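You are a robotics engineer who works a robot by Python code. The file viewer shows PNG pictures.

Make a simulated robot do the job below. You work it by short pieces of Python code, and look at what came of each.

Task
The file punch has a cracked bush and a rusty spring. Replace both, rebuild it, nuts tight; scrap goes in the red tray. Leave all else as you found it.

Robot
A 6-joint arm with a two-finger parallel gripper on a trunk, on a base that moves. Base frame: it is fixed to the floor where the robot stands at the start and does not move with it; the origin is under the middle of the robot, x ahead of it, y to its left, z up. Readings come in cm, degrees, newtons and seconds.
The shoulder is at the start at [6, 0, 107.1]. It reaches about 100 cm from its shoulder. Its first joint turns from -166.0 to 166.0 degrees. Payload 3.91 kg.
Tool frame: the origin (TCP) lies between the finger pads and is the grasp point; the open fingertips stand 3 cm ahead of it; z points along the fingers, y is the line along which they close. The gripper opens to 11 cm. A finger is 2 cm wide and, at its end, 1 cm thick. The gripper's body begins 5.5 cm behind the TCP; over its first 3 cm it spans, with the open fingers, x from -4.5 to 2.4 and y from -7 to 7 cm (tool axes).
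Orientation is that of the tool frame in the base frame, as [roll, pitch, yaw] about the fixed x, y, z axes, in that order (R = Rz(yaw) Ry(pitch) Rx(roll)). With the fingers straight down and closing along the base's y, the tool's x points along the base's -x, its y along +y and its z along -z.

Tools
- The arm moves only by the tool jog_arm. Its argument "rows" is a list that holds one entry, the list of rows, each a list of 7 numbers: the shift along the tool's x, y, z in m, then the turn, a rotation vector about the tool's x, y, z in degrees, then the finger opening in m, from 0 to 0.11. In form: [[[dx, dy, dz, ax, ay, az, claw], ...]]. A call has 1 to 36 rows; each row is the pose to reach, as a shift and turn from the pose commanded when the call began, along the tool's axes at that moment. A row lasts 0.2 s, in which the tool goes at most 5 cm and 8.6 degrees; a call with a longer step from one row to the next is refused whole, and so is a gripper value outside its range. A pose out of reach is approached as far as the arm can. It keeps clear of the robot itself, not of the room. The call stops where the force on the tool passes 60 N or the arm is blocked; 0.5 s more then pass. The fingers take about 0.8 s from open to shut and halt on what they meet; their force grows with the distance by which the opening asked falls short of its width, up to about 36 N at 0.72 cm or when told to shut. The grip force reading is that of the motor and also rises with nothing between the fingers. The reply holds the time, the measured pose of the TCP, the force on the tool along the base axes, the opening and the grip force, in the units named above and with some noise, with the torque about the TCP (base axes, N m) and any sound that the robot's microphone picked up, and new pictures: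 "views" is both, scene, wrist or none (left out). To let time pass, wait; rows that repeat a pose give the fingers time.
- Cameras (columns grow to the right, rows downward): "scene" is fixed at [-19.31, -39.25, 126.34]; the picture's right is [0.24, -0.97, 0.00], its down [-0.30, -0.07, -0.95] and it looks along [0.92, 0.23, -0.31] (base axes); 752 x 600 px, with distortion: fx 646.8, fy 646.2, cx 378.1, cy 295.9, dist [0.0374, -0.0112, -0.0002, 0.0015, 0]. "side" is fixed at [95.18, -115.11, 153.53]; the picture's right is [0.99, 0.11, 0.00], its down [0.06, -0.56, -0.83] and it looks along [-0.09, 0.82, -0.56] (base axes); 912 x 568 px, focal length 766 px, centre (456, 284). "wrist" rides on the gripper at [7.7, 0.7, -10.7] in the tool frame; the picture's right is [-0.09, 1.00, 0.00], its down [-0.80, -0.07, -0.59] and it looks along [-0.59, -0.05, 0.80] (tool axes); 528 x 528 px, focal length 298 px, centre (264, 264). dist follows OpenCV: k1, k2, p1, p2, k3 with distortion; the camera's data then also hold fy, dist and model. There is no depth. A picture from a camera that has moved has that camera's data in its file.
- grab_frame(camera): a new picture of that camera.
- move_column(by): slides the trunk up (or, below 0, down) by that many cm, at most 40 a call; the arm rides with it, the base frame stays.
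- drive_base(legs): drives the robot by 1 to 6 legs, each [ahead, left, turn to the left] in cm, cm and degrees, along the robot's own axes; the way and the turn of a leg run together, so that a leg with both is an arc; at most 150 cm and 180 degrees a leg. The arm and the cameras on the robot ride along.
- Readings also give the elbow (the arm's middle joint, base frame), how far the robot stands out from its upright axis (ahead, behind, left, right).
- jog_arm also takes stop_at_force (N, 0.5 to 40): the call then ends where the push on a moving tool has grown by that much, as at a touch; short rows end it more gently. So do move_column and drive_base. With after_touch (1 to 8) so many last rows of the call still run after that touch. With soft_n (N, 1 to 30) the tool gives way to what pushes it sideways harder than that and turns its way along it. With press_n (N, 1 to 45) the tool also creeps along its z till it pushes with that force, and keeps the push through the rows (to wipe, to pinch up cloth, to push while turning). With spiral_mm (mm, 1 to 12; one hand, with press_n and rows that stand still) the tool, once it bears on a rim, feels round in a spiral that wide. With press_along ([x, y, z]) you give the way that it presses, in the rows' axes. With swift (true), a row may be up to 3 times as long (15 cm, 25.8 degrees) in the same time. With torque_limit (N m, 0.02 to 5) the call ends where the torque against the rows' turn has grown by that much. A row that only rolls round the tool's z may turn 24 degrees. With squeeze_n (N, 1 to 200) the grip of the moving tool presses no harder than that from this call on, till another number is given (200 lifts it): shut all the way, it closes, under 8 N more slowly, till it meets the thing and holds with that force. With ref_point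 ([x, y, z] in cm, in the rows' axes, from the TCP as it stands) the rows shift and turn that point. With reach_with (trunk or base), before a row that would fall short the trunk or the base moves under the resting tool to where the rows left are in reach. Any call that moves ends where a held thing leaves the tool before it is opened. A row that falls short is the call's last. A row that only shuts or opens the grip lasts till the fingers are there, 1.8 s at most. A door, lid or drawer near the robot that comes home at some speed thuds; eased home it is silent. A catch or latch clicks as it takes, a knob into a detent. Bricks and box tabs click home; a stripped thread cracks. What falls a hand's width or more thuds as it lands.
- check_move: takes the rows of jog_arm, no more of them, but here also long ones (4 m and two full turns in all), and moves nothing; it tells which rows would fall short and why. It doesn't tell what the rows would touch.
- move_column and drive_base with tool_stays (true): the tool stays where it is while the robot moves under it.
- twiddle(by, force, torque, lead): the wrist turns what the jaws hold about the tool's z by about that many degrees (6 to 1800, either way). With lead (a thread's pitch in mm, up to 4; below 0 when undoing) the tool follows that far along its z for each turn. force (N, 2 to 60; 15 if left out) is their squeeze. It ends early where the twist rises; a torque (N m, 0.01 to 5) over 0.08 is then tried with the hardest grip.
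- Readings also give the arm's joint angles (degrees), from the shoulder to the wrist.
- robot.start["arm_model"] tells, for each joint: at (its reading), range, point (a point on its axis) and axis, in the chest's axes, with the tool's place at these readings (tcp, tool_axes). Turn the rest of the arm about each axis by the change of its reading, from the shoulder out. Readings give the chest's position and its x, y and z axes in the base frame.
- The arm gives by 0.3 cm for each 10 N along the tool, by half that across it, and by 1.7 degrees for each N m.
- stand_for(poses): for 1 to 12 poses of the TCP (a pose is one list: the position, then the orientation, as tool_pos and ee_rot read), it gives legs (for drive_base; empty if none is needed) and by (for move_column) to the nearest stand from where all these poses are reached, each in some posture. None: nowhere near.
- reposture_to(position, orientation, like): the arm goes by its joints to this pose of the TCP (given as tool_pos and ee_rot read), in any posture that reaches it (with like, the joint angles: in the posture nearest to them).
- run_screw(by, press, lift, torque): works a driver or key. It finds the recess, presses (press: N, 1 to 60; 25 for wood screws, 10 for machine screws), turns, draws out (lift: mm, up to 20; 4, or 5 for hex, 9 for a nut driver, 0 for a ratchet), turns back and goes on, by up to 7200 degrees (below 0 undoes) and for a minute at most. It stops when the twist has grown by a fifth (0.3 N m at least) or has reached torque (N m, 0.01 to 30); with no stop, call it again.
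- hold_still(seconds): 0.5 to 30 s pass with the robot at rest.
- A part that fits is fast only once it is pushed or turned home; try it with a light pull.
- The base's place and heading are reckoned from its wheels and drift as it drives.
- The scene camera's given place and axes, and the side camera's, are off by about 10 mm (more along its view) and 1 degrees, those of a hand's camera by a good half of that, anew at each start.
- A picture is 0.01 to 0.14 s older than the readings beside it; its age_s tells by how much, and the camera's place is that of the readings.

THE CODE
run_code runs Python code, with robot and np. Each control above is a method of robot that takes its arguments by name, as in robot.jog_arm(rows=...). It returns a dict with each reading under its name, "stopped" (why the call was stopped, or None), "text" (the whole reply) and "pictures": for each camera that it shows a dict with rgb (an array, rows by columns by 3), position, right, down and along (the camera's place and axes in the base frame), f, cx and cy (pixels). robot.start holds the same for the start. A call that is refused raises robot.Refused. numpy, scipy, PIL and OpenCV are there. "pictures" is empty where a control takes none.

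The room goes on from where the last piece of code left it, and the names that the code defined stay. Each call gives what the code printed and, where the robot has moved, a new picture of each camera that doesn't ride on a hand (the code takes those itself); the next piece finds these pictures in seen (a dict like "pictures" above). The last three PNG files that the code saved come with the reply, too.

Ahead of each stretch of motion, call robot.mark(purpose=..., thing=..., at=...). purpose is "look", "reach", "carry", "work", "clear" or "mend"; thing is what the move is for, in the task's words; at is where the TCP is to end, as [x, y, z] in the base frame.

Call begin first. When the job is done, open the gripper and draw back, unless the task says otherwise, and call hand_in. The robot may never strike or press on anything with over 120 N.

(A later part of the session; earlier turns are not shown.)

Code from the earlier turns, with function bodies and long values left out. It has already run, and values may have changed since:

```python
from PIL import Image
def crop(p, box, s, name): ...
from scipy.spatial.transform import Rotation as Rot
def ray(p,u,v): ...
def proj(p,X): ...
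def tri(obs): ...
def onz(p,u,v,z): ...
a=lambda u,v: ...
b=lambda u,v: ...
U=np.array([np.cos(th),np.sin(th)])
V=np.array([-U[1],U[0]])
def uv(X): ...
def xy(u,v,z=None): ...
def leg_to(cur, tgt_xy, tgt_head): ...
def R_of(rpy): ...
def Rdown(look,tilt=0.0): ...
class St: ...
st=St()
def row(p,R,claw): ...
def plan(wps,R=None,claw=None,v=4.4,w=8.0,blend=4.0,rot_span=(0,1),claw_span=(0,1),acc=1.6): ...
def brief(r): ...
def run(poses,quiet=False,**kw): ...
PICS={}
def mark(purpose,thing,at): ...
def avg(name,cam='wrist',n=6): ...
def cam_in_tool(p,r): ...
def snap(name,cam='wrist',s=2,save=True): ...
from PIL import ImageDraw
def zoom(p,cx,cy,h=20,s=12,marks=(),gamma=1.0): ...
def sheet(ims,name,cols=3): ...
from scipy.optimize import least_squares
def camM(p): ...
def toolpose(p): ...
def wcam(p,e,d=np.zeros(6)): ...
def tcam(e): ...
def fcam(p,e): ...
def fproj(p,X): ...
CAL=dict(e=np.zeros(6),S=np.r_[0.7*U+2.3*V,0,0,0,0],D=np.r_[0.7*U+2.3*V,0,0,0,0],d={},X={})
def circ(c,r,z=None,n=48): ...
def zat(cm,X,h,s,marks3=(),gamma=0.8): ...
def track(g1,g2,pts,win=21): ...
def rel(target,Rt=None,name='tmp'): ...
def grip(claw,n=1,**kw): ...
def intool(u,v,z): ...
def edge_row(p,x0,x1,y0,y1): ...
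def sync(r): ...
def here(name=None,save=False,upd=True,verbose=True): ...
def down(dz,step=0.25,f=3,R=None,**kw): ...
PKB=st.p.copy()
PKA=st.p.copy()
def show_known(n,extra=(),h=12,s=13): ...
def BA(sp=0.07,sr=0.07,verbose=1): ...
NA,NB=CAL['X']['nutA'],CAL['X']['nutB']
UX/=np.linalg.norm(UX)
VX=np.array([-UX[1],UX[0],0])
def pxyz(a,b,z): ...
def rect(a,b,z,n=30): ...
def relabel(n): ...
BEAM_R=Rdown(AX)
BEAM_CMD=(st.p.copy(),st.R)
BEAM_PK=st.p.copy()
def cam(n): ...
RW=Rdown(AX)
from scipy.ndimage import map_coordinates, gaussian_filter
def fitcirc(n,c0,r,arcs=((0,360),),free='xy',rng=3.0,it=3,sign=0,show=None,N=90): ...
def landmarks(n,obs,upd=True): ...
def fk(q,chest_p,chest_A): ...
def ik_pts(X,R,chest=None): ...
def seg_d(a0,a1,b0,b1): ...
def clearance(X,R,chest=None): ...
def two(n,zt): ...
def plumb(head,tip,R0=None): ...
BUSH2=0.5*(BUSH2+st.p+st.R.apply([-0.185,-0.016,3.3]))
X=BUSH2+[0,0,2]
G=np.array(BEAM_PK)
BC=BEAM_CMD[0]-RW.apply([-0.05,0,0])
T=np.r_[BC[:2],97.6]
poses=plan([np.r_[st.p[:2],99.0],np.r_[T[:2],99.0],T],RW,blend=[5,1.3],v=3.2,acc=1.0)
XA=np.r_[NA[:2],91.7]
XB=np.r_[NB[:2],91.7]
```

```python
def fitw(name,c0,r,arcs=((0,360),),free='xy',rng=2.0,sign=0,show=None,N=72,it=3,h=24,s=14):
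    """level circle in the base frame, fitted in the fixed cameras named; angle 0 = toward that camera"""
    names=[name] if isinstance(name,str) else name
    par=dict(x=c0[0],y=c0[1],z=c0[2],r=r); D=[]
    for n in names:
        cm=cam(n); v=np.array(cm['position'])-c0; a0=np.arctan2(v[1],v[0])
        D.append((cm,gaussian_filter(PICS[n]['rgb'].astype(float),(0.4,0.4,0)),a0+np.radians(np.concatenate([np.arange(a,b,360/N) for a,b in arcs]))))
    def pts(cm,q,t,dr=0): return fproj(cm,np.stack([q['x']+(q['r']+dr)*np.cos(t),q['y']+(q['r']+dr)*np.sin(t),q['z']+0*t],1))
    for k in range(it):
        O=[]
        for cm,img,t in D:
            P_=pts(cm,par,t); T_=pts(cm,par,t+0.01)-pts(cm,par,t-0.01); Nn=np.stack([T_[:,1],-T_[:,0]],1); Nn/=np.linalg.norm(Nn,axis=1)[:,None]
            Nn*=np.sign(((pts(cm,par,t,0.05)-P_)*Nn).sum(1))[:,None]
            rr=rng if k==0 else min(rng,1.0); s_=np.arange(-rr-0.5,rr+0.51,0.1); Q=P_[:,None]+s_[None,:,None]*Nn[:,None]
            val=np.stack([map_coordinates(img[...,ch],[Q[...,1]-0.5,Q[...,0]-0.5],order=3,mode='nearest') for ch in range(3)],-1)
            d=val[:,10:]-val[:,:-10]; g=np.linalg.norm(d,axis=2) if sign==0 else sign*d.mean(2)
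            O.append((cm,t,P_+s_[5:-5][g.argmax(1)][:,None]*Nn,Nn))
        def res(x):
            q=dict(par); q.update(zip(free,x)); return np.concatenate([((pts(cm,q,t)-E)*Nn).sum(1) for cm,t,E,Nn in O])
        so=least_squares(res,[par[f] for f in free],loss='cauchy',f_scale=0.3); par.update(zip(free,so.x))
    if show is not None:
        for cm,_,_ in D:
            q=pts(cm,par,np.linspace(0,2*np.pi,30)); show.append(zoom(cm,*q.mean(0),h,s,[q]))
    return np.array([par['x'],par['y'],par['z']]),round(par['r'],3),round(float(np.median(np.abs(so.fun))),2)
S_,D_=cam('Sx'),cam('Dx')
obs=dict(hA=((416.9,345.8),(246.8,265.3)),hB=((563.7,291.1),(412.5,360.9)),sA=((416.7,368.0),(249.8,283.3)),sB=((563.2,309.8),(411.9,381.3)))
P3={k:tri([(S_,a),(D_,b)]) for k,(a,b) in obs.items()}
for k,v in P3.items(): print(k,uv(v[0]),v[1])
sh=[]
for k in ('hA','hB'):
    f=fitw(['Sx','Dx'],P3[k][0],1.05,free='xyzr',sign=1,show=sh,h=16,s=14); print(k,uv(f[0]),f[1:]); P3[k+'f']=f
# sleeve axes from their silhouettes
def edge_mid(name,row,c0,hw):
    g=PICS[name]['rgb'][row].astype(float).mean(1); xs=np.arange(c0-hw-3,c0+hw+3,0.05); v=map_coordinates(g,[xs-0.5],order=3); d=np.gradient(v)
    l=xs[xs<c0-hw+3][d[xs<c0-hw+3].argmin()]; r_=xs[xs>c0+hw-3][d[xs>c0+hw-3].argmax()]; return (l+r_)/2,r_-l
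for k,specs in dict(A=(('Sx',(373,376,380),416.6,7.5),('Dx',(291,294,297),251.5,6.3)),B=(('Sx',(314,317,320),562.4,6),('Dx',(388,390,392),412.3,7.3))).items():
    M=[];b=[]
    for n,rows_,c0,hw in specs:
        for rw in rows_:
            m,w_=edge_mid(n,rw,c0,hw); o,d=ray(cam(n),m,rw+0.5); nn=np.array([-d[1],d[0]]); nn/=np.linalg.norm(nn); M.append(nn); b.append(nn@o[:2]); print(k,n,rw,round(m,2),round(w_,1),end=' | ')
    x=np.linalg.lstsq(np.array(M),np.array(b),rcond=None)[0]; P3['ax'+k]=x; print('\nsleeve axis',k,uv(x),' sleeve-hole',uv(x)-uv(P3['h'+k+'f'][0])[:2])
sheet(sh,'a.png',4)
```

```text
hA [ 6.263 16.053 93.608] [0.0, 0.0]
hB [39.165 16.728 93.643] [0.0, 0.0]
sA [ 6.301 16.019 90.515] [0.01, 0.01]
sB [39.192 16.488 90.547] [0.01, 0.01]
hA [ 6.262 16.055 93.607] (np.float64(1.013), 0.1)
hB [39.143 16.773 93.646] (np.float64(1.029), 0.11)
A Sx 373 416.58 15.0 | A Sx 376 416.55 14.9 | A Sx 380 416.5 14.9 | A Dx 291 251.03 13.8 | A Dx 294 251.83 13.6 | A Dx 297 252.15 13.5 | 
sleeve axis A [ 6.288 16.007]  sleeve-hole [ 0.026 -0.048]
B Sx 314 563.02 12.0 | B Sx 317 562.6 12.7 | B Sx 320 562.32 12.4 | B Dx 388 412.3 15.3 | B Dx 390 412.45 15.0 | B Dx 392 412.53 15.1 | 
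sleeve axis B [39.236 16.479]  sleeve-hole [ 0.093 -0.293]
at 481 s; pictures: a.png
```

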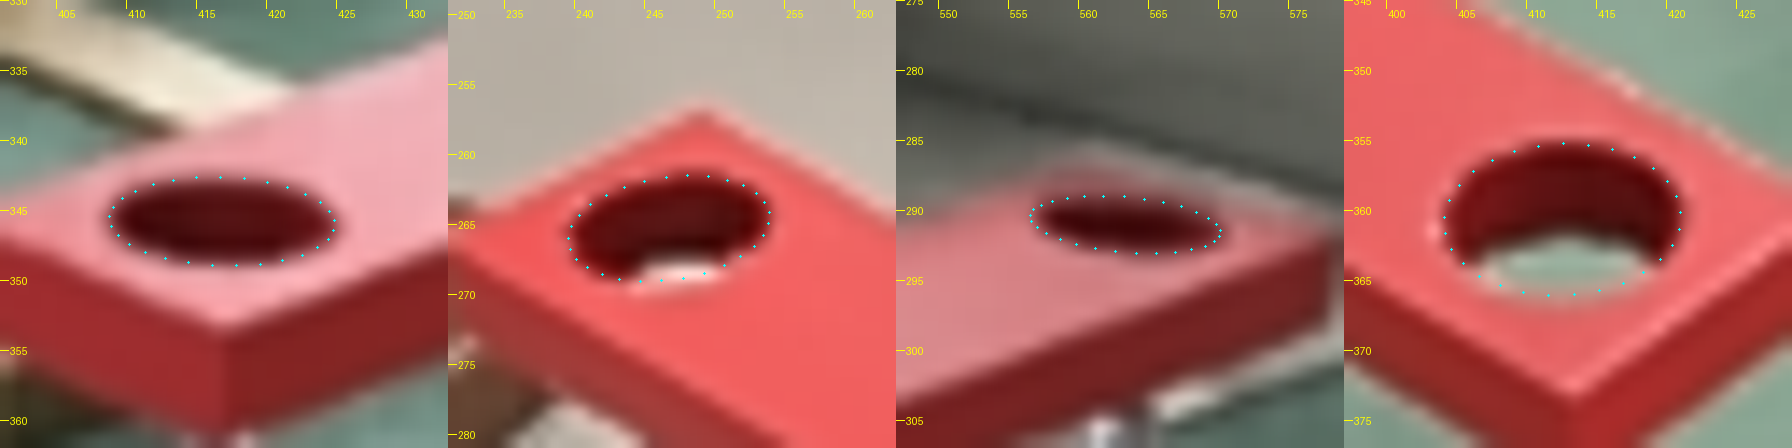

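```python
RB=Rot.from_euler('z',-0.38,degrees=True)*st.R
p0=st.p+0.05*UX-0.16*VX
r=run([(p0-[0,0,dz],RB,0) for dz in (0.25,0.6,0.95,1.25,1.5)],stop_at_force=3)
def beam_off(dz):
    avg('Sx','scene',8); avg('Dx','side',8); sh=[]; out={}
    for k in 'AB':
        g=P3['h'+k+'f'][0].copy(); g[:2]=0.5*(g[:2]+P3['ax'+k]); g[2]-=dz
        f=fitw(['Sx','Dx'],g,1.03,free='xyz',sign=0,rng=1.5,show=sh,h=20,s=12); out[k]=uv(P3['ax'+k])-uv(f[0])[:2]
        print(k,uv(f[0]),f[1:],'sleeve-hole',out[k])
    sheet(sh,'a.png',2); return out
o=beam_off(1.5)
```

```text
t 482.1 uvz [22.558 16.276 96.05 ] rot [179.8, -0.1, 146.6] F [-0.6, -0.2, -5.3] M [0.0, 0.03, -0.01] open 2.98 grip 36.7 stop: None {"joints allow a turn about the tool's z of": [280.0, -50.0], 'stops so far': 1}
A [ 6.23  15.906 92.025] (1.03, 0.1) sleeve-hole [0.058 0.101]
B [39.102 16.621 92.066] (1.03, 0.1) sleeve-hole [ 0.134 -0.142]
at 482 s; pictures: scene, side, a.png
```

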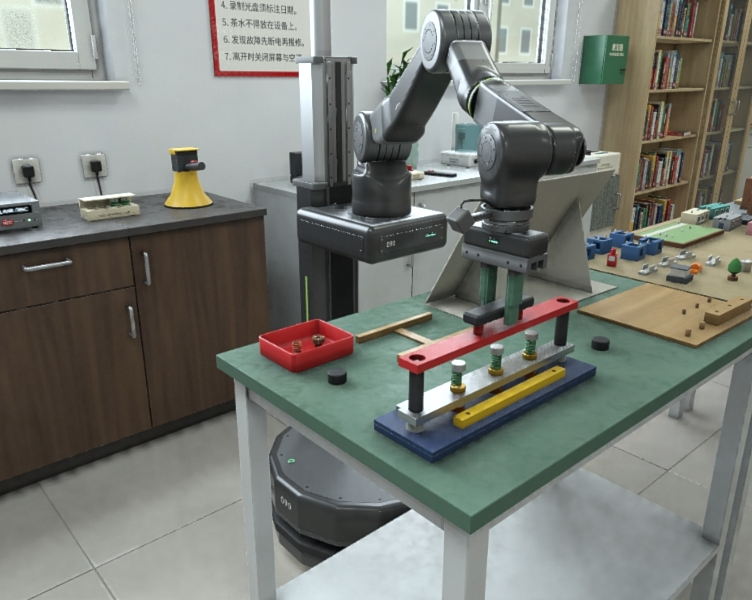

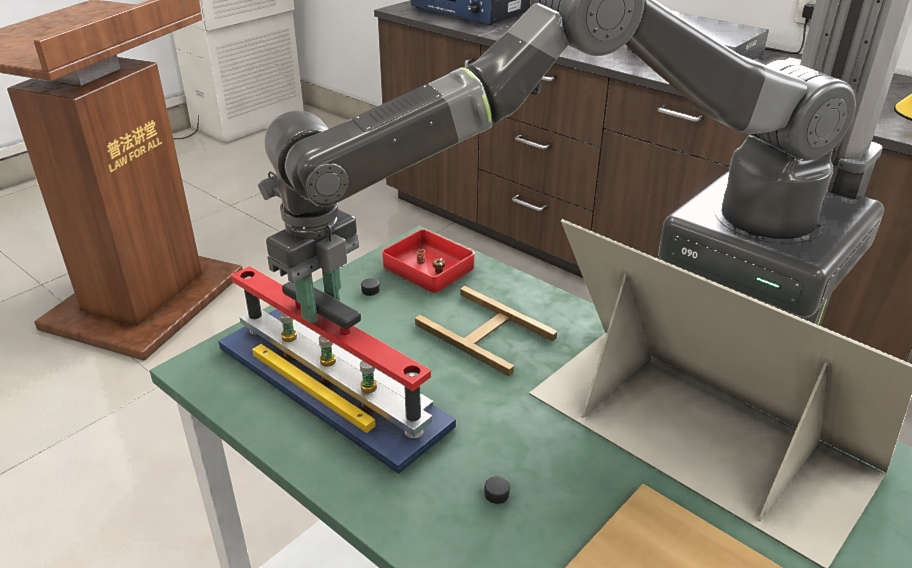

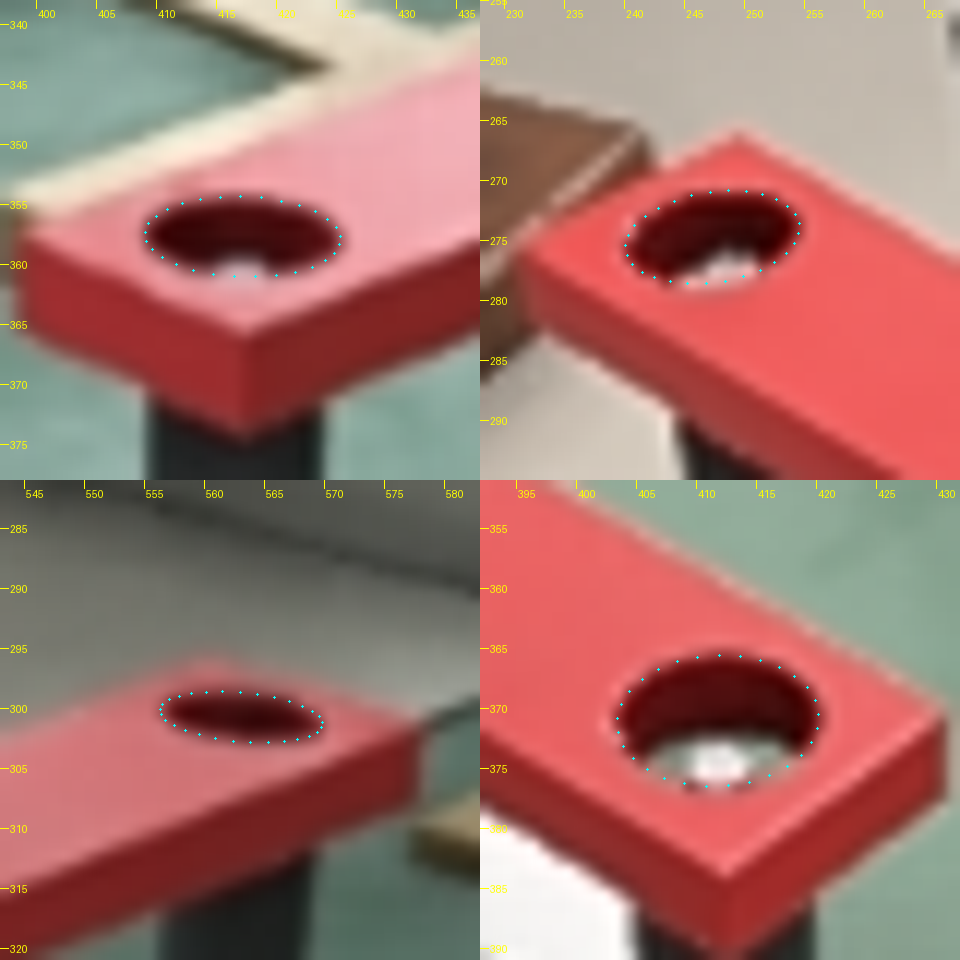

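```python
RB=Rot.from_euler('z',-0.42,degrees=True)*st.R
p0=st.p+0.11*UX-0.02*VX
r=run([(p0-[0,0,dz],RB,0) for dz in (0.05,0.12)],stop_at_force=3)
o=beam_off(1.68)
```

```text
t 482.8 uvz [22.712 16.176 95.91 ] rot [179.8, 0.1, 146.1] F [0.6, -0.5, -4.7] M [0.05, -0.04, 0.0] open 2.98 grip 36.1 stop: None {"joints allow a turn about the tool's z of": [280.0, -60.0], 'stops so far': 1}
A [ 6.364 16.044 91.902] (1.03, 0.1) sleeve-hole [-0.076 -0.037]
B [39.252 16.454 91.986] (1.03, 0.11) sleeve-hole [-0.017  0.026]
at 483 s; pictures: scene, side, a.png
```

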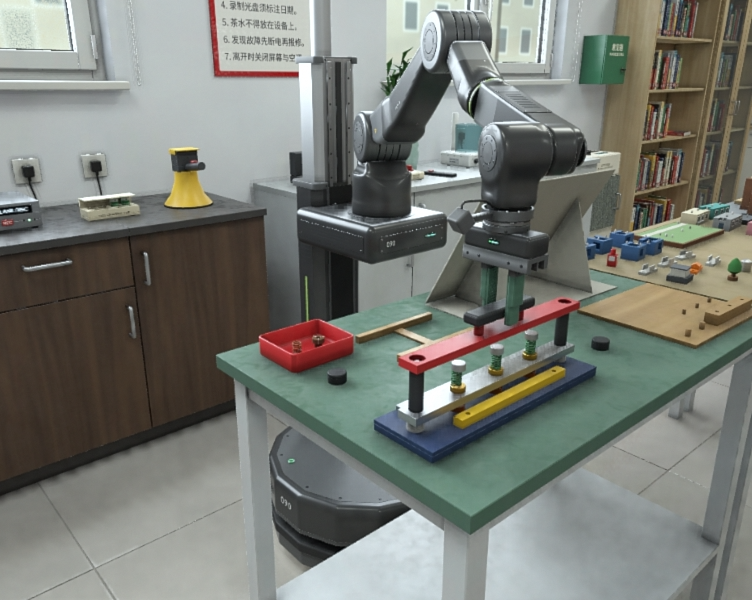

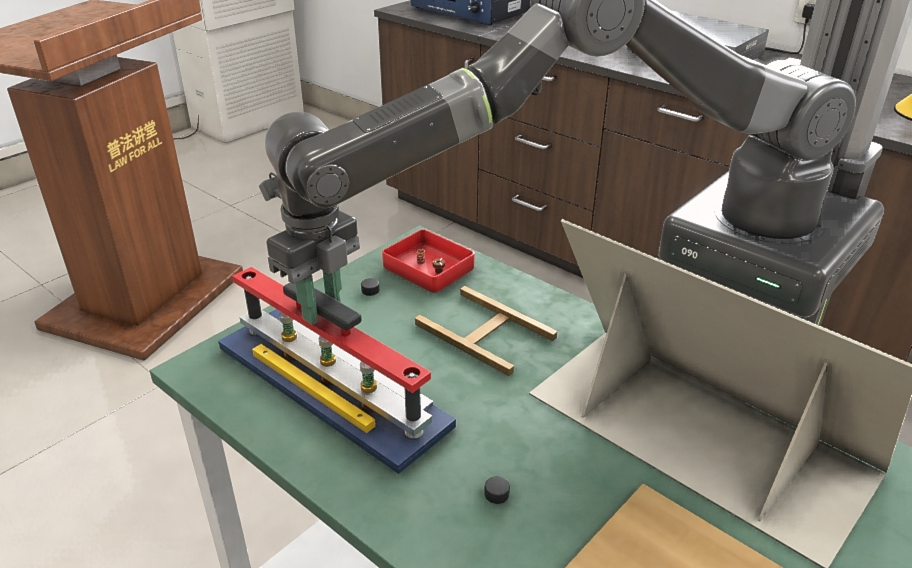

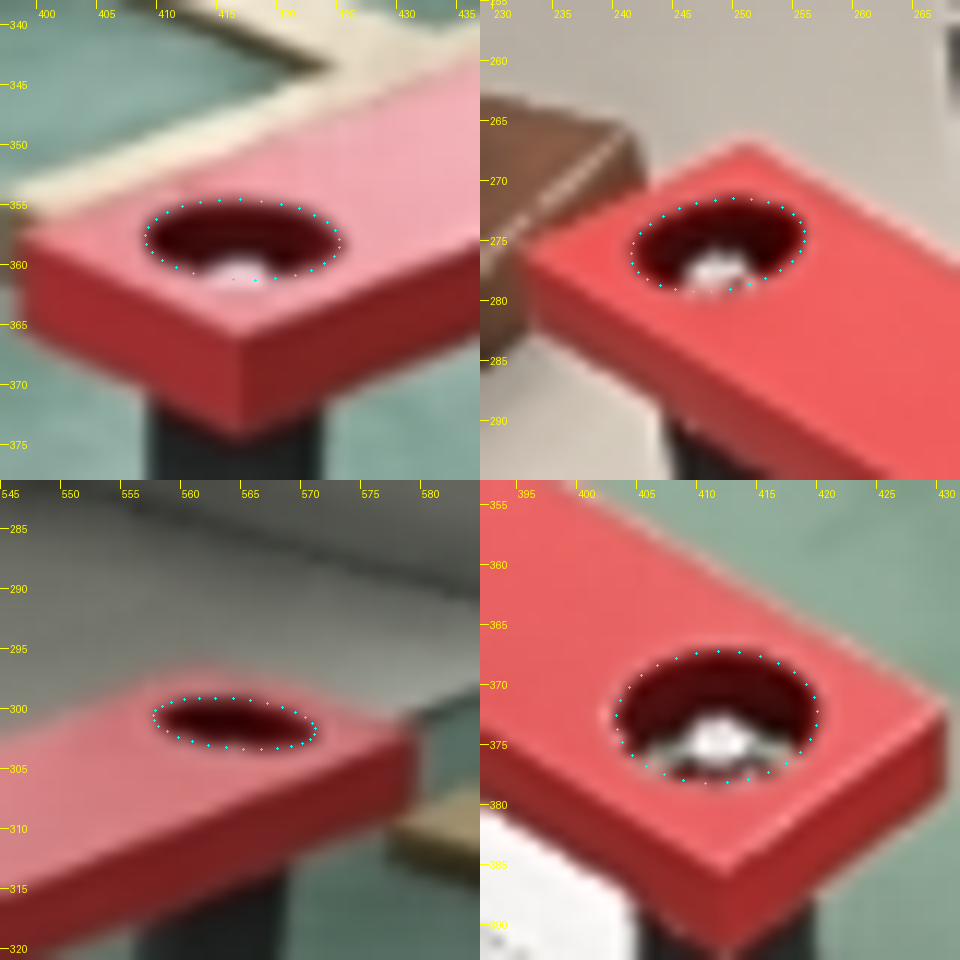

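```python
p0=st.p-0.03*UX
r=run([(p0-[0,0,dz],st.R,0) for dz in np.arange(0.15,2.35,0.15)],stop_at_force=5)
here('w100')
o=beam_off(97.62-st.p[2])
```

```text
t 486.4 uvz [22.804 16.166 94.02 ] rot [179.7, 0.0, 146.1] F [0.6, -0.2, -1.1] M [0.04, 0.01, 0.0] open 2.98 grip 36.2 stop: stopped in row 15: the force on the tool changed by as much as was asked; the commanded pose now lies on the row's line, as far along as the tool got {"joints allow a turn about the tool's z of": [280.0, -60.0], 'stops so far': 1, 'stopped in row 15': "the force on the tool changed by as much as was asked; the commanded pose now lies on the row's line, as far along as the tool got"}
pic [22.804 16.164 94.174] read [22.804 16.166 94.02 ] cmd [22.804 16.166 94.02 ] rot err [-0.006  0.022 -0.015]
A [ 6.383 16.028 90.048] (1.03, 0.2) sleeve-hole [-0.095 -0.021]
B [39.291 16.446 90.069] (1.03, 0.23) sleeve-hole [-0.055  0.033]
at 486 s; pictures: scene, side, a.png
```

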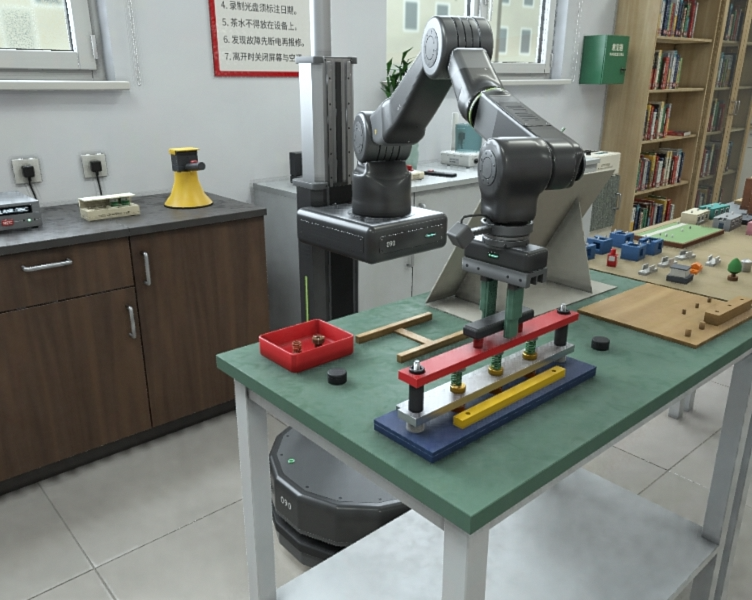

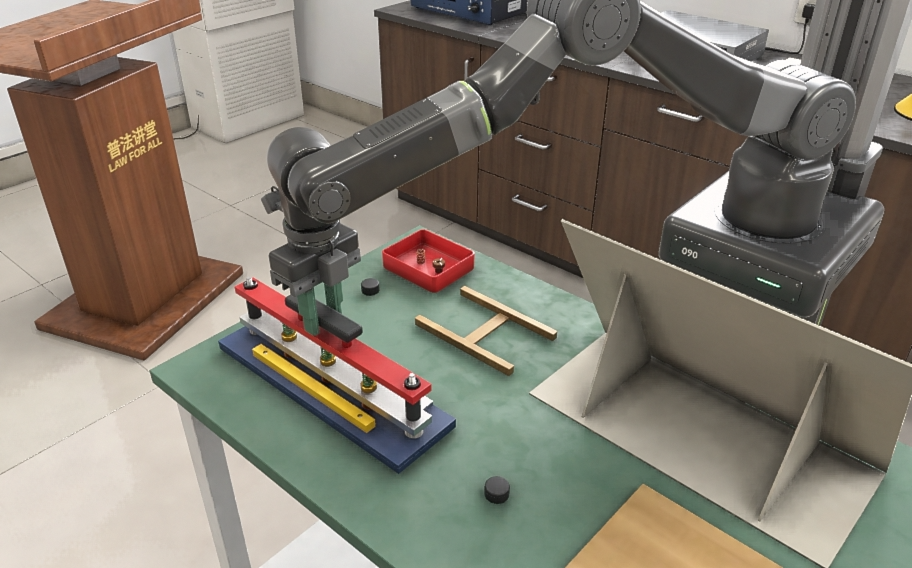

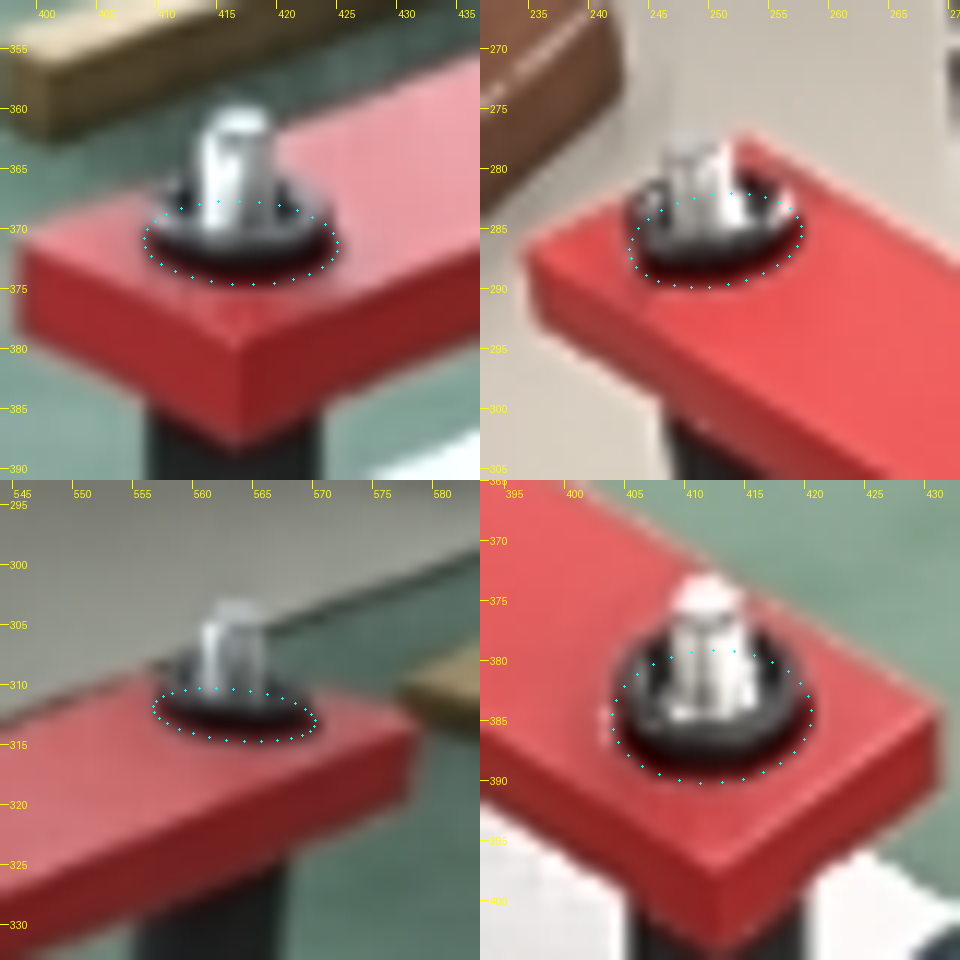

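```python
mark('clear','beam',st.p+[0,0,5])
r=run([(st.p,st.R,c) for c in (3.6,4.4,5.0)])
here('w101')
def look_of(n):
    Rt=toolpose(PICS[n])[1]; x=-Rt[:,0]; return round(float(np.degrees(np.arctan2(x[:2]@V,x[:2]@U))),1)
names=['w%d'%k for k in range(8,22)]
for n in names: print(n,uv(toolpose(PICS[n])[0]).round(2),look_of(n))
print(PKB,PKA,NA,NB)
ims=[]
for n in names:
    im=zoom(PICS[n],255,225,62,3,gamma=0.7); ImageDraw.Draw(im).text((150,350),n,fill=(255,0,255)); ims.append(im)
sheet(ims,'a.png',5)
```

```text
t 488.2 uvz [22.809 16.194 93.98 ] rot [179.9, -0.1, 146.0] F [0.9, -0.3, 0.1] M [-0.01, 0.02, 0.01] open 4.97 grip 0.1 stop: None {'mean force': [0.06, 0.0, -0.12], "joints allow a turn about the tool's z of": [280.0, -60.0], 'stops so far': 1}
pic [22.87  16.308 94.093] read [22.809 16.194 93.98 ] cmd [22.804 16.166 94.059] rot err [-0.044  0.342 -0.026]
w8 [39.25 16.61 93.16] -104.2
w9 [39.29 16.53 93.1 ] -99.6
w10 [39.19 16.54 93.18] -98.7
w11 [39.32 16.47 93.72] 51.2
w12 [39.28 16.56 94.3 ] 51.2
w13 [53.02 17.   84.01] -29.7
w14 [52.99 17.19 83.15] -30.1
w15 [53.   17.24 83.17] -30.1
w16 [ 6.03 15.88 96.67] -120.1
w17 [ 6.22 16.07 93.29] -133.8
w18 [ 6.17 15.95 94.54] 26.7
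w19 [ 9.14 36.52 83.77] 0.2
w20 [ 9.01 36.48 83.14] 0.3
w21 [ 9.11 36.46 83.15] 0.2
[ 94.813 -51.034  83.029] [ 69.65  -10.031  83.005] [ 55.737 -25.459  92.141] [ 83.22  -43.674  92.141]
at 488 s; pictures: scene, side, a.png
```

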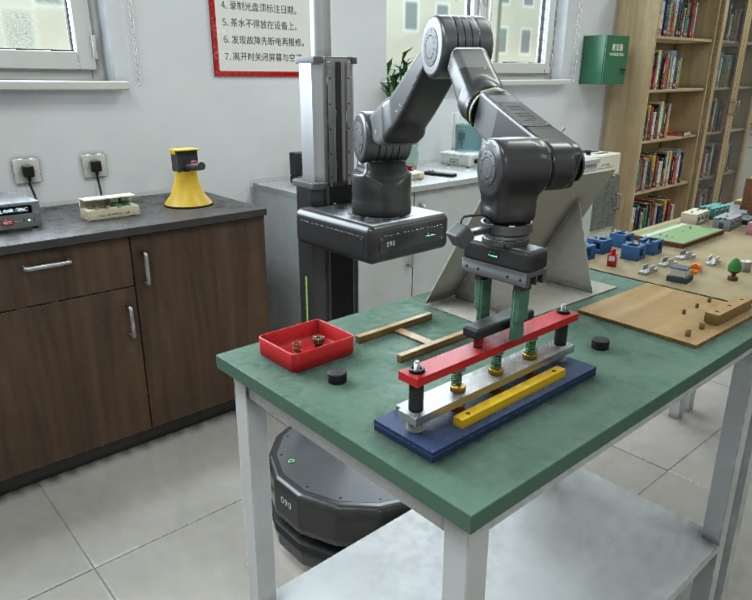

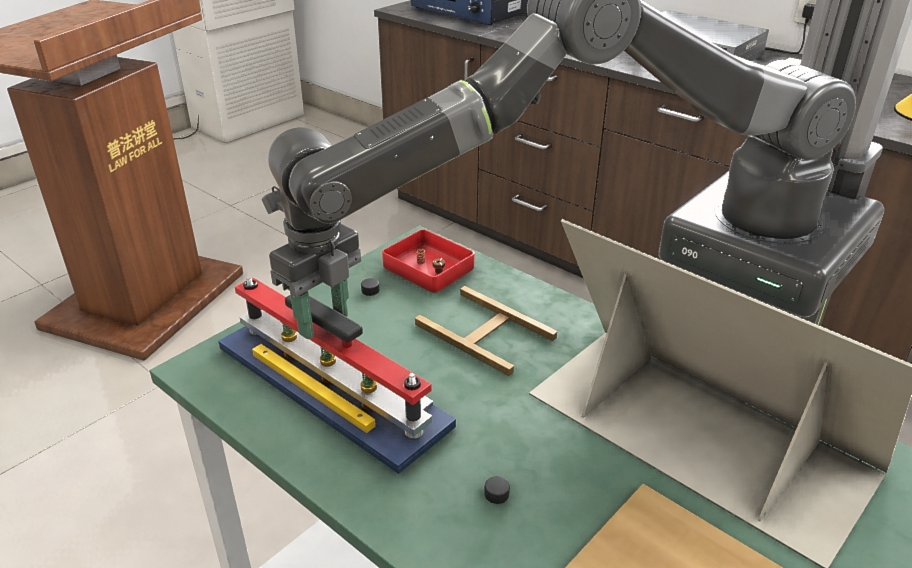

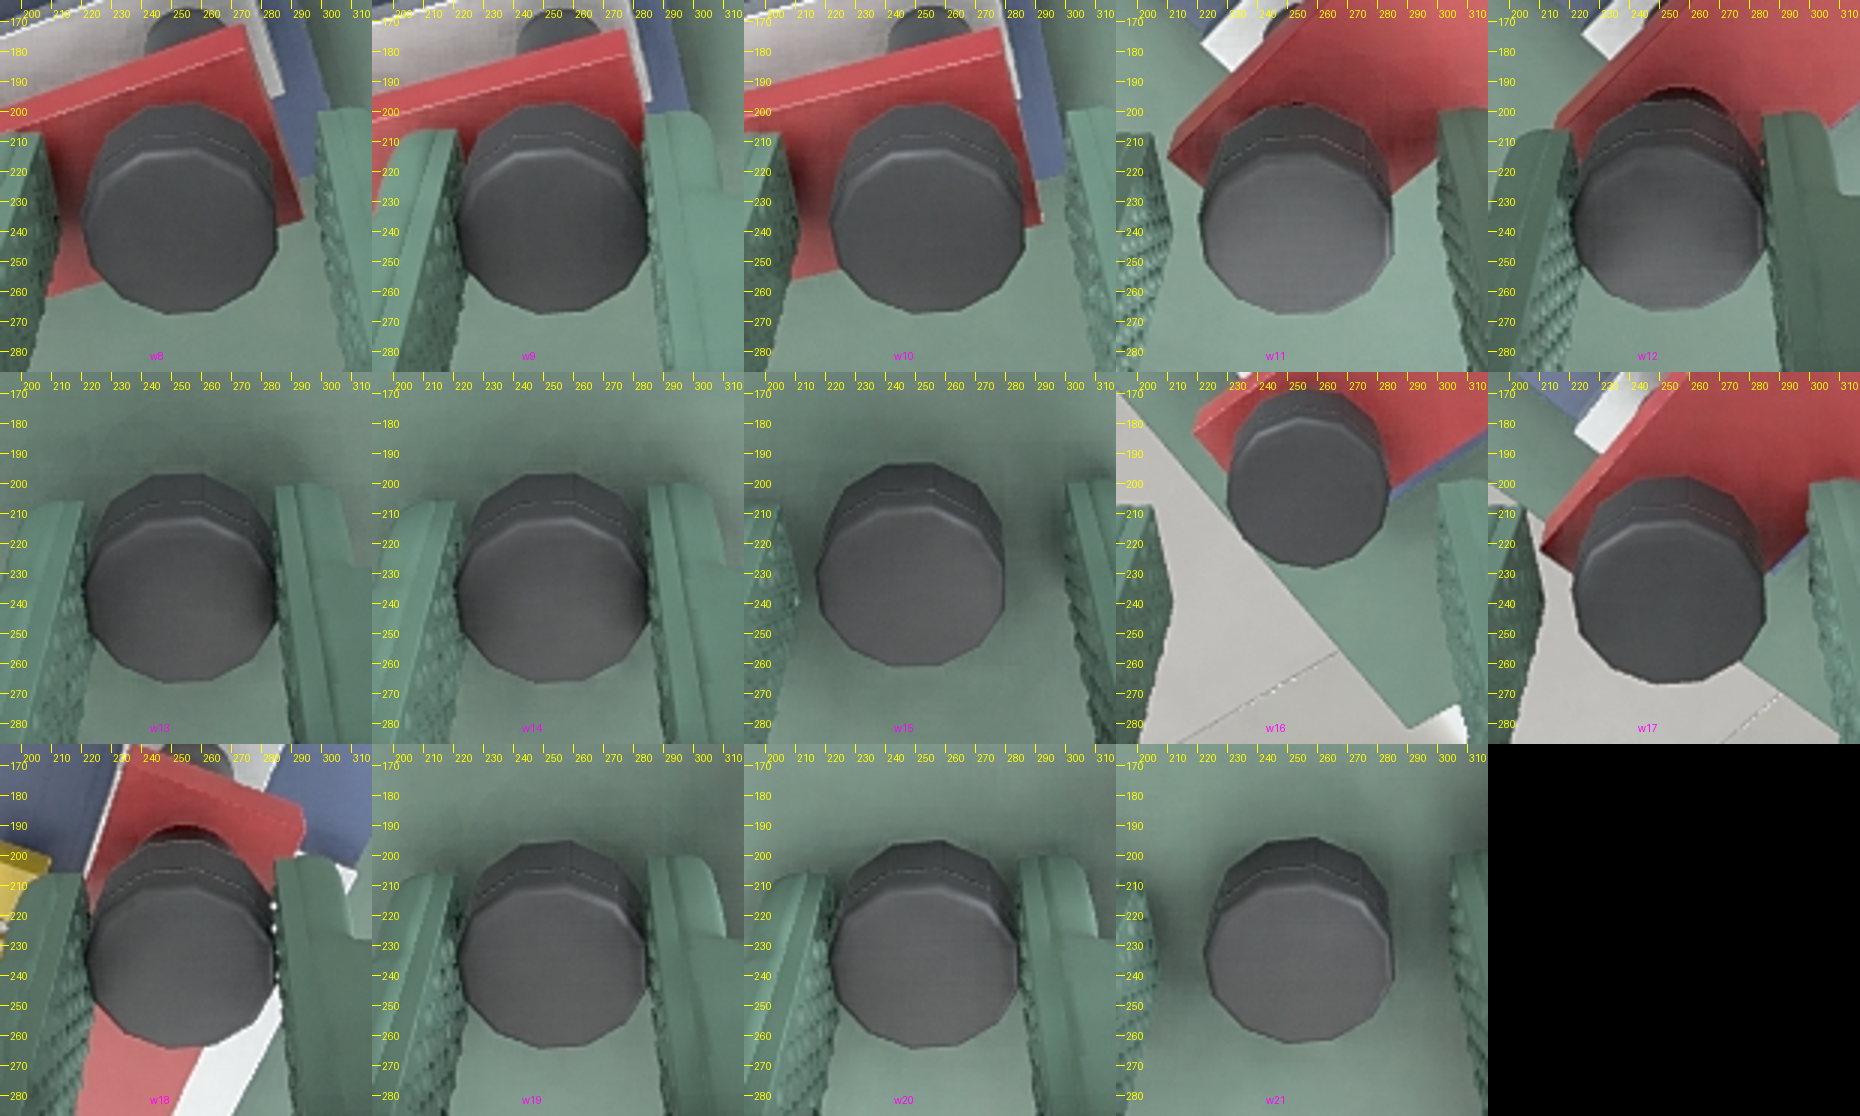

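```python
from scipy.spatial import ConvexHull
def nutfit(n,c0,phi0=0.0,free=('x','y','phi'),Rc=1.55,H=1.35,show=None,arcs=((-65,65),(115,245)),rng=3.5):
    """12-sided prism, tool frame; c0 = centre of the top of its sides; near arc = lower edge, far arc = upper edge"""
    p=PICS[n]; img=gaussian_filter(p['rgb'].astype(float),(0.5,0.5,0)); tc=tcam(CAL['e'])
    t=np.radians(np.concatenate([np.arange(a,b,2.5) for a,b in arcs])); near=np.cos(t)>0
    par=dict(x=c0[0],y=c0[1],z=c0[2],phi=phi0,Rc=Rc,H=H)
    def pts(q,t=t,dr=0):
        a=(t-np.radians(q['phi'])+np.pi/12)%(np.pi/6)-np.pi/12; rr=q['Rc']*np.cos(np.pi/12)/np.cos(a)+dr
        return fproj(tc,np.stack([q['x']+rr*np.cos(t),q['y']+rr*np.sin(t),q['z']+q['H']*(np.cos(t)>0)],1))
    for k in range(4):
        P_=pts(par); Nn=pts(par,t,0.05)-P_; Nn/=np.linalg.norm(Nn,axis=1)[:,None]
        rr=rng if k==0 else 1.6; s=np.arange(-rr-0.5,rr+0.51,0.1); Q=P_[:,None]+s[None,:,None]*Nn[:,None]
        val=np.stack([map_coordinates(img[...,ch],[Q[...,1]-0.5,Q[...,0]-0.5],order=3,mode='nearest') for ch in range(3)],-1)
        g=np.linalg.norm(val[:,10:]-val[:,:-10],axis=2); E=P_+s[5:-5][g.argmax(1)][:,None]*Nn
        o=np.array(tc['position']); D=np.array([ray(tc,*e)[1] for e in E])
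        def res(x):
            q=dict(par); q.update(zip(free,x)); zz=q['z']+q['H']*near; X=o+D*((zz-o[2])/D[:,2])[:,None]; dx,dy=X[:,0]-q['x'],X[:,1]-q['y']
            a=(np.arctan2(dy,dx)-np.radians(q['phi'])+np.pi/12)%(np.pi/6)-np.pi/12
            return 20*(np.hypot(dx,dy)*np.cos(a)-q['Rc']*np.cos(np.pi/12))
        best=None
        for ph in ((par['phi'],) if k>1 or 'phi' not in free else (-10,0,10)):
            x0=[ph if f=='phi' else par[f] for f in free]; so=least_squares(res,x0,loss='cauchy',f_scale=0.4)
            if best is None or so.cost<best.cost: best=so
        par.update(zip(free,best.x))
    par['phi']=(par['phi']+15)%30-15
    if show is not None: q=pts(par); show.append(zoom(p,*q.mean(0),44,7,[q],gamma=0.7))
    return {k:round(float(v),3) for k,v in par.items()},round(float(np.median(np.abs(best.fun))),2)
sh=[]
for n in ('w10','w11','w17'): print(n,nutfit(n,[0,0,1.25],free=('x','y','phi','Rc','H'),show=sh,arcs=((-65,65),(95,265))))
for n in ('w15','w21'): print(n,nutfit(n,[0,-0.1,1.8],free=('x','y','phi','Rc','H'),show=sh,arcs=((-65,65),(95,265)),rng=5))
sheet(sh,'a.png',3)
```

```text
w10 ({'x': -0.136, 'y': 0.023, 'z': 1.25, 'phi': -0.677, 'Rc': 1.563, 'H': 1.487}, 0.18)
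w11 ({'x': -0.151, 'y': -0.023, 'z': 1.25, 'phi': 1.119, 'Rc': 1.576, 'H': 1.424}, 0.21)
w17 ({'x': -0.11, 'y': -0.005, 'z': 1.25, 'phi': 0.264, 'Rc': 1.554, 'H': 1.463}, 0.12)
w15 ({'x': -0.135, 'y': -0.256, 'z': 1.8, 'phi': 3.194, 'Rc': 1.576, 'H': 1.518}, 0.09)
w21 ({'x': -0.229, 'y': 0.004, 'z': 1.8, 'phi': -1.352, 'Rc': 1.581, 'H': 1.523}, 0.11)
at 488 s; pictures: a.png
```

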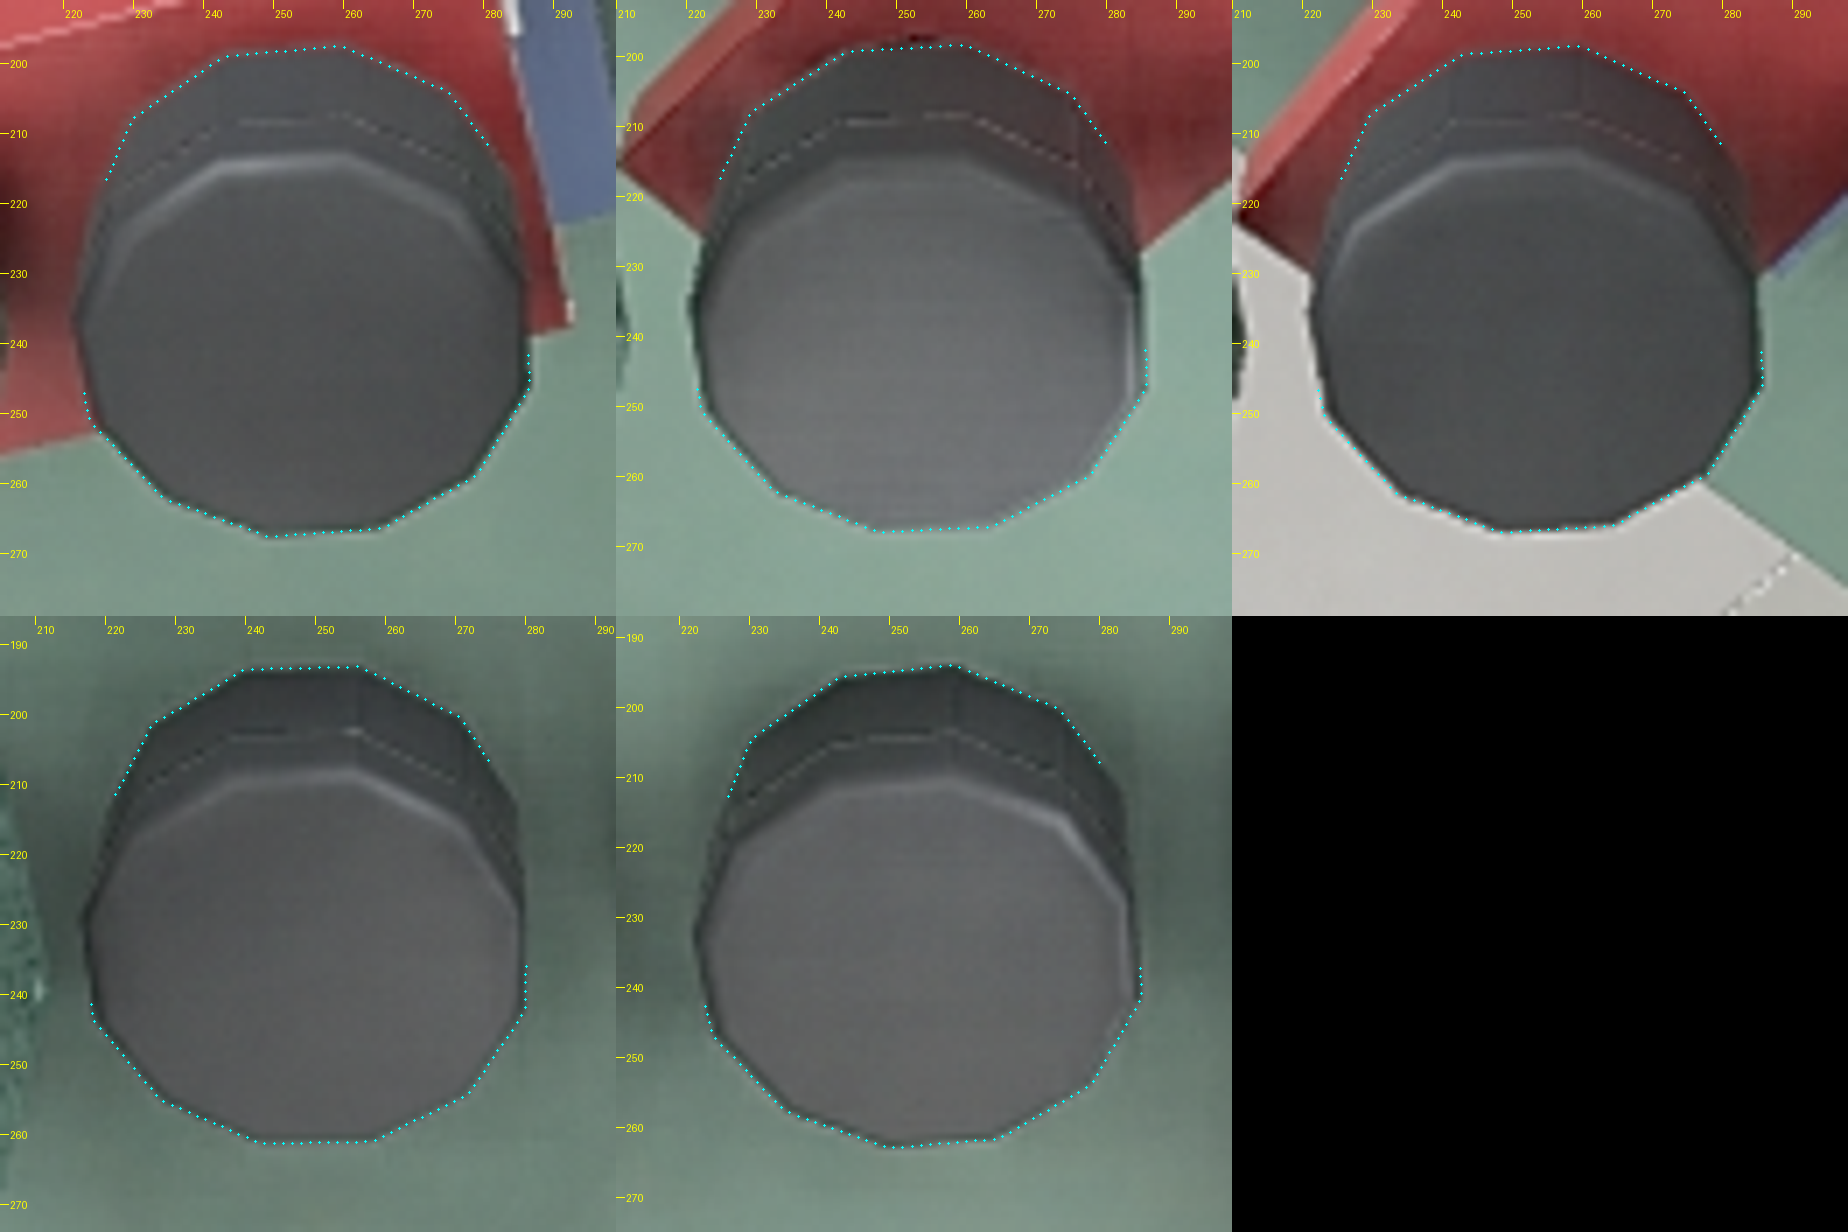

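```python
for n in ('w10','w11','w17'): print(n,nutfit(n,[0,0,1.1],Rc=1.55,H=1.47,arcs=((-65,65),(95,265))), nutfit(n,[0,0,1.1],free=('x','y','z','phi'),Rc=1.55,H=1.47,arcs=((-65,65),(95,265))))
RN=Rdown(-30)*Rot.from_euler('z',3.0,degrees=True)
G=np.array(PKB)+Rdown(-30).apply([0,-0.22,0]); G[2]=83.25
poses=plan([st.p+[0,0,5],np.r_[G[:2],98.0],G],RN,claw=5.0,blend=[3,6],rot_span=(0.15,0.8))
print([tuple(map(float,uv(q[0]).round(1))) for q in poses],min(clearance(q[0],q[1])[0] for q in poses))
mark('reach','nut',G)
r=run(poses)
here('w102'); avg('w102',n=4); sh=[]
print(nutfit('w102',[0,0,st.p[2]-81.5],Rc=1.55,H=1.47,arcs=((-65,65),(95,265)),rng=6,show=sh))
print(nutfit('w102',[0,0,st.p[2]-81.5],free=('x','y','z','phi'),Rc=1.55,H=1.47,arcs=((-65,65),(95,265)),rng=6,show=sh))
sheet(sh,'a.png',2)
```

```text
w10 ({'x': -0.039, 'y': 0.037, 'z': 1.1, 'phi': -0.966, 'Rc': 1.55, 'H': 1.47}, 0.21) ({'x': -0.069, 'y': 0.033, 'z': 1.144, 'phi': -0.747, 'Rc': 1.55, 'H': 1.47}, 0.13)
w11 ({'x': -0.065, 'y': -0.011, 'z': 1.1, 'phi': 1.057, 'Rc': 1.55, 'H': 1.47}, 0.23) ({'x': -0.08, 'y': -0.012, 'z': 1.119, 'phi': 1.102, 'Rc': 1.55, 'H': 1.47}, 0.21)
w17 ({'x': -0.018, 'y': 0.001, 'z': 1.1, 'phi': 0.921, 'Rc': 1.55, 'H': 1.47}, 0.34) ({'x': -0.1, 'y': -0.003, 'z': 1.23, 'phi': -0.258, 'Rc': 1.55, 'H': 1.47}, 0.11)
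[(22.8, 16.2, 94.8), (22.9, 16.2, 97.0), (25.6, 16.3, 98.9), (29.8, 16.4, 98.8), (33.9, 16.5, 98.7), (38.0, 16.6, 98.5), (42.2, 16.7, 98.4), (46.3, 16.8, 98.2), (50.3, 16.9, 97.3), (52.6, 16.9, 94.0), (52.8, 16.9, 89.9), (52.8, 16.9, 86.3), (52.8, 16.9, 84.0), (52.8, 16.9, 83.2)] 7.1
t 491.9 uvz [52.584 16.87  83.45 ] rot [179.9, 0.0, 112.0] F [0.0, 0.5, -1.0] M [0.01, -0.01, -0.01] open 4.97 grip 0.1 stop: None {"joints allow a turn about the tool's z of": [220.0, -110.0], 'stops so far': 1}
pic [52.805 16.868 83.416] read [52.584 16.87  83.45 ] cmd [52.829 16.944 83.25 ] rot err [-0.011 -0.119 -0.432]
({'x': 0.026, 'y': 0.113, 'z': 1.796, 'phi': -0.855, 'Rc': 1.55, 'H': 1.47}, 0.3)
({'x': -0.031, 'y': 0.106, 'z': 1.898, 'phi': -0.45, 'Rc': 1.55, 'H': 1.47}, 0.11)
at 492 s; pictures: scene, side, a.png
```

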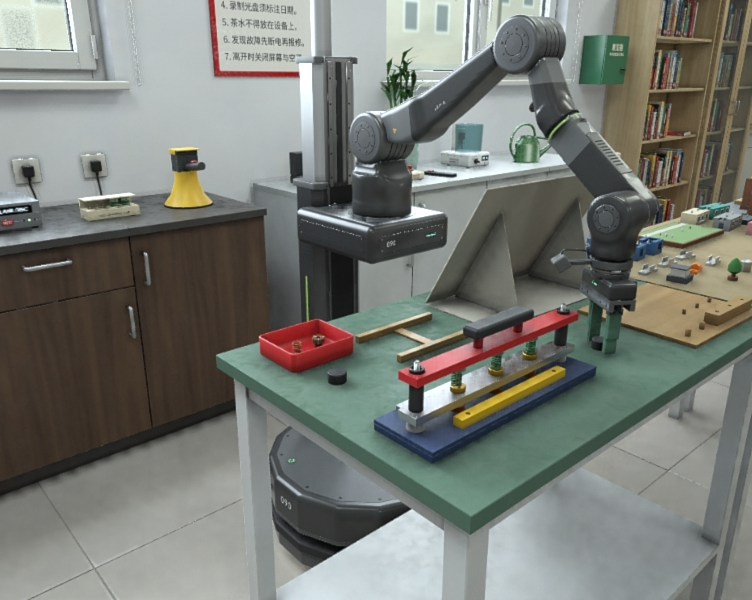

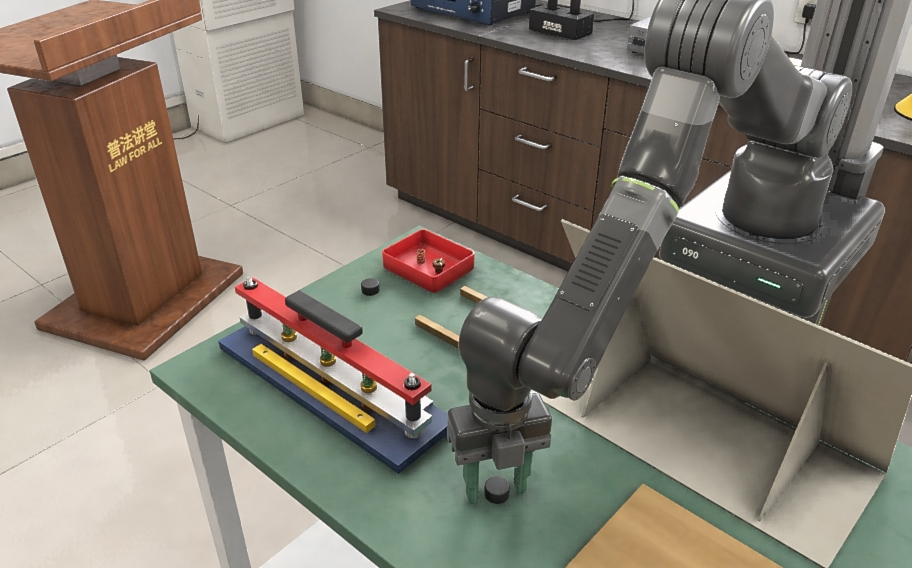

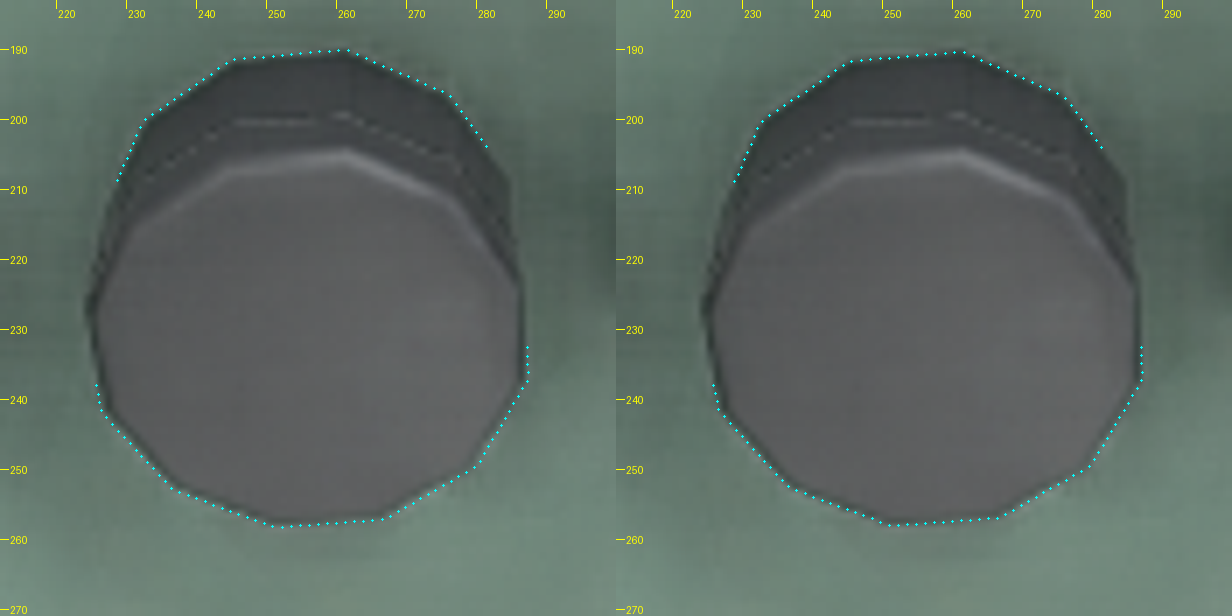

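```python
G=st.p+st.R.apply([0.03,0.08,0.25])
r=run([(G,st.R,4.0),(G,st.R,0)],squeeze_n=20)
here('w103'); avg('w103',n=4); sh=[]
f=nutfit('w103',[0,0,1.65],free=('x','y','z','phi'),Rc=1.55,H=1.47,arcs=((-60,60),(120,240)),rng=5,show=sh); print(f)
# the studs, from the fixed cameras
avg('Sx','scene',8); avg('Dx','side',8)
sh+= [zat(cam('Sx'),np.r_[NB[:2],91.2],14,22),zat(cam('Dx'),np.r_[NB[:2],91.2],14,22)]
sheet(sh,'a.png',3)
```

```text
t 493.2 uvz [52.717 16.853 83.08 ] rot [-179.8, 0.0, 112.1] F [0.3, -0.4, 0.5] M [0.02, 0.0, 0.03] open 3.01 grip 13.6 stop: None {"joints allow a turn about the tool's z of": [220.0, -110.0], 'stops so far': 1}
pic [52.769 17.018 83.11 ] read [52.717 16.853 83.08 ] cmd [52.814 17.009 83.046] rot err [-0.052  0.223 -0.296]
({'x': -0.017, 'y': -0.002, 'z': 1.633, 'phi': -0.53, 'Rc': 1.55, 'H': 1.47}, 0.1)
at 493 s; pictures: scene, side, a.png
```

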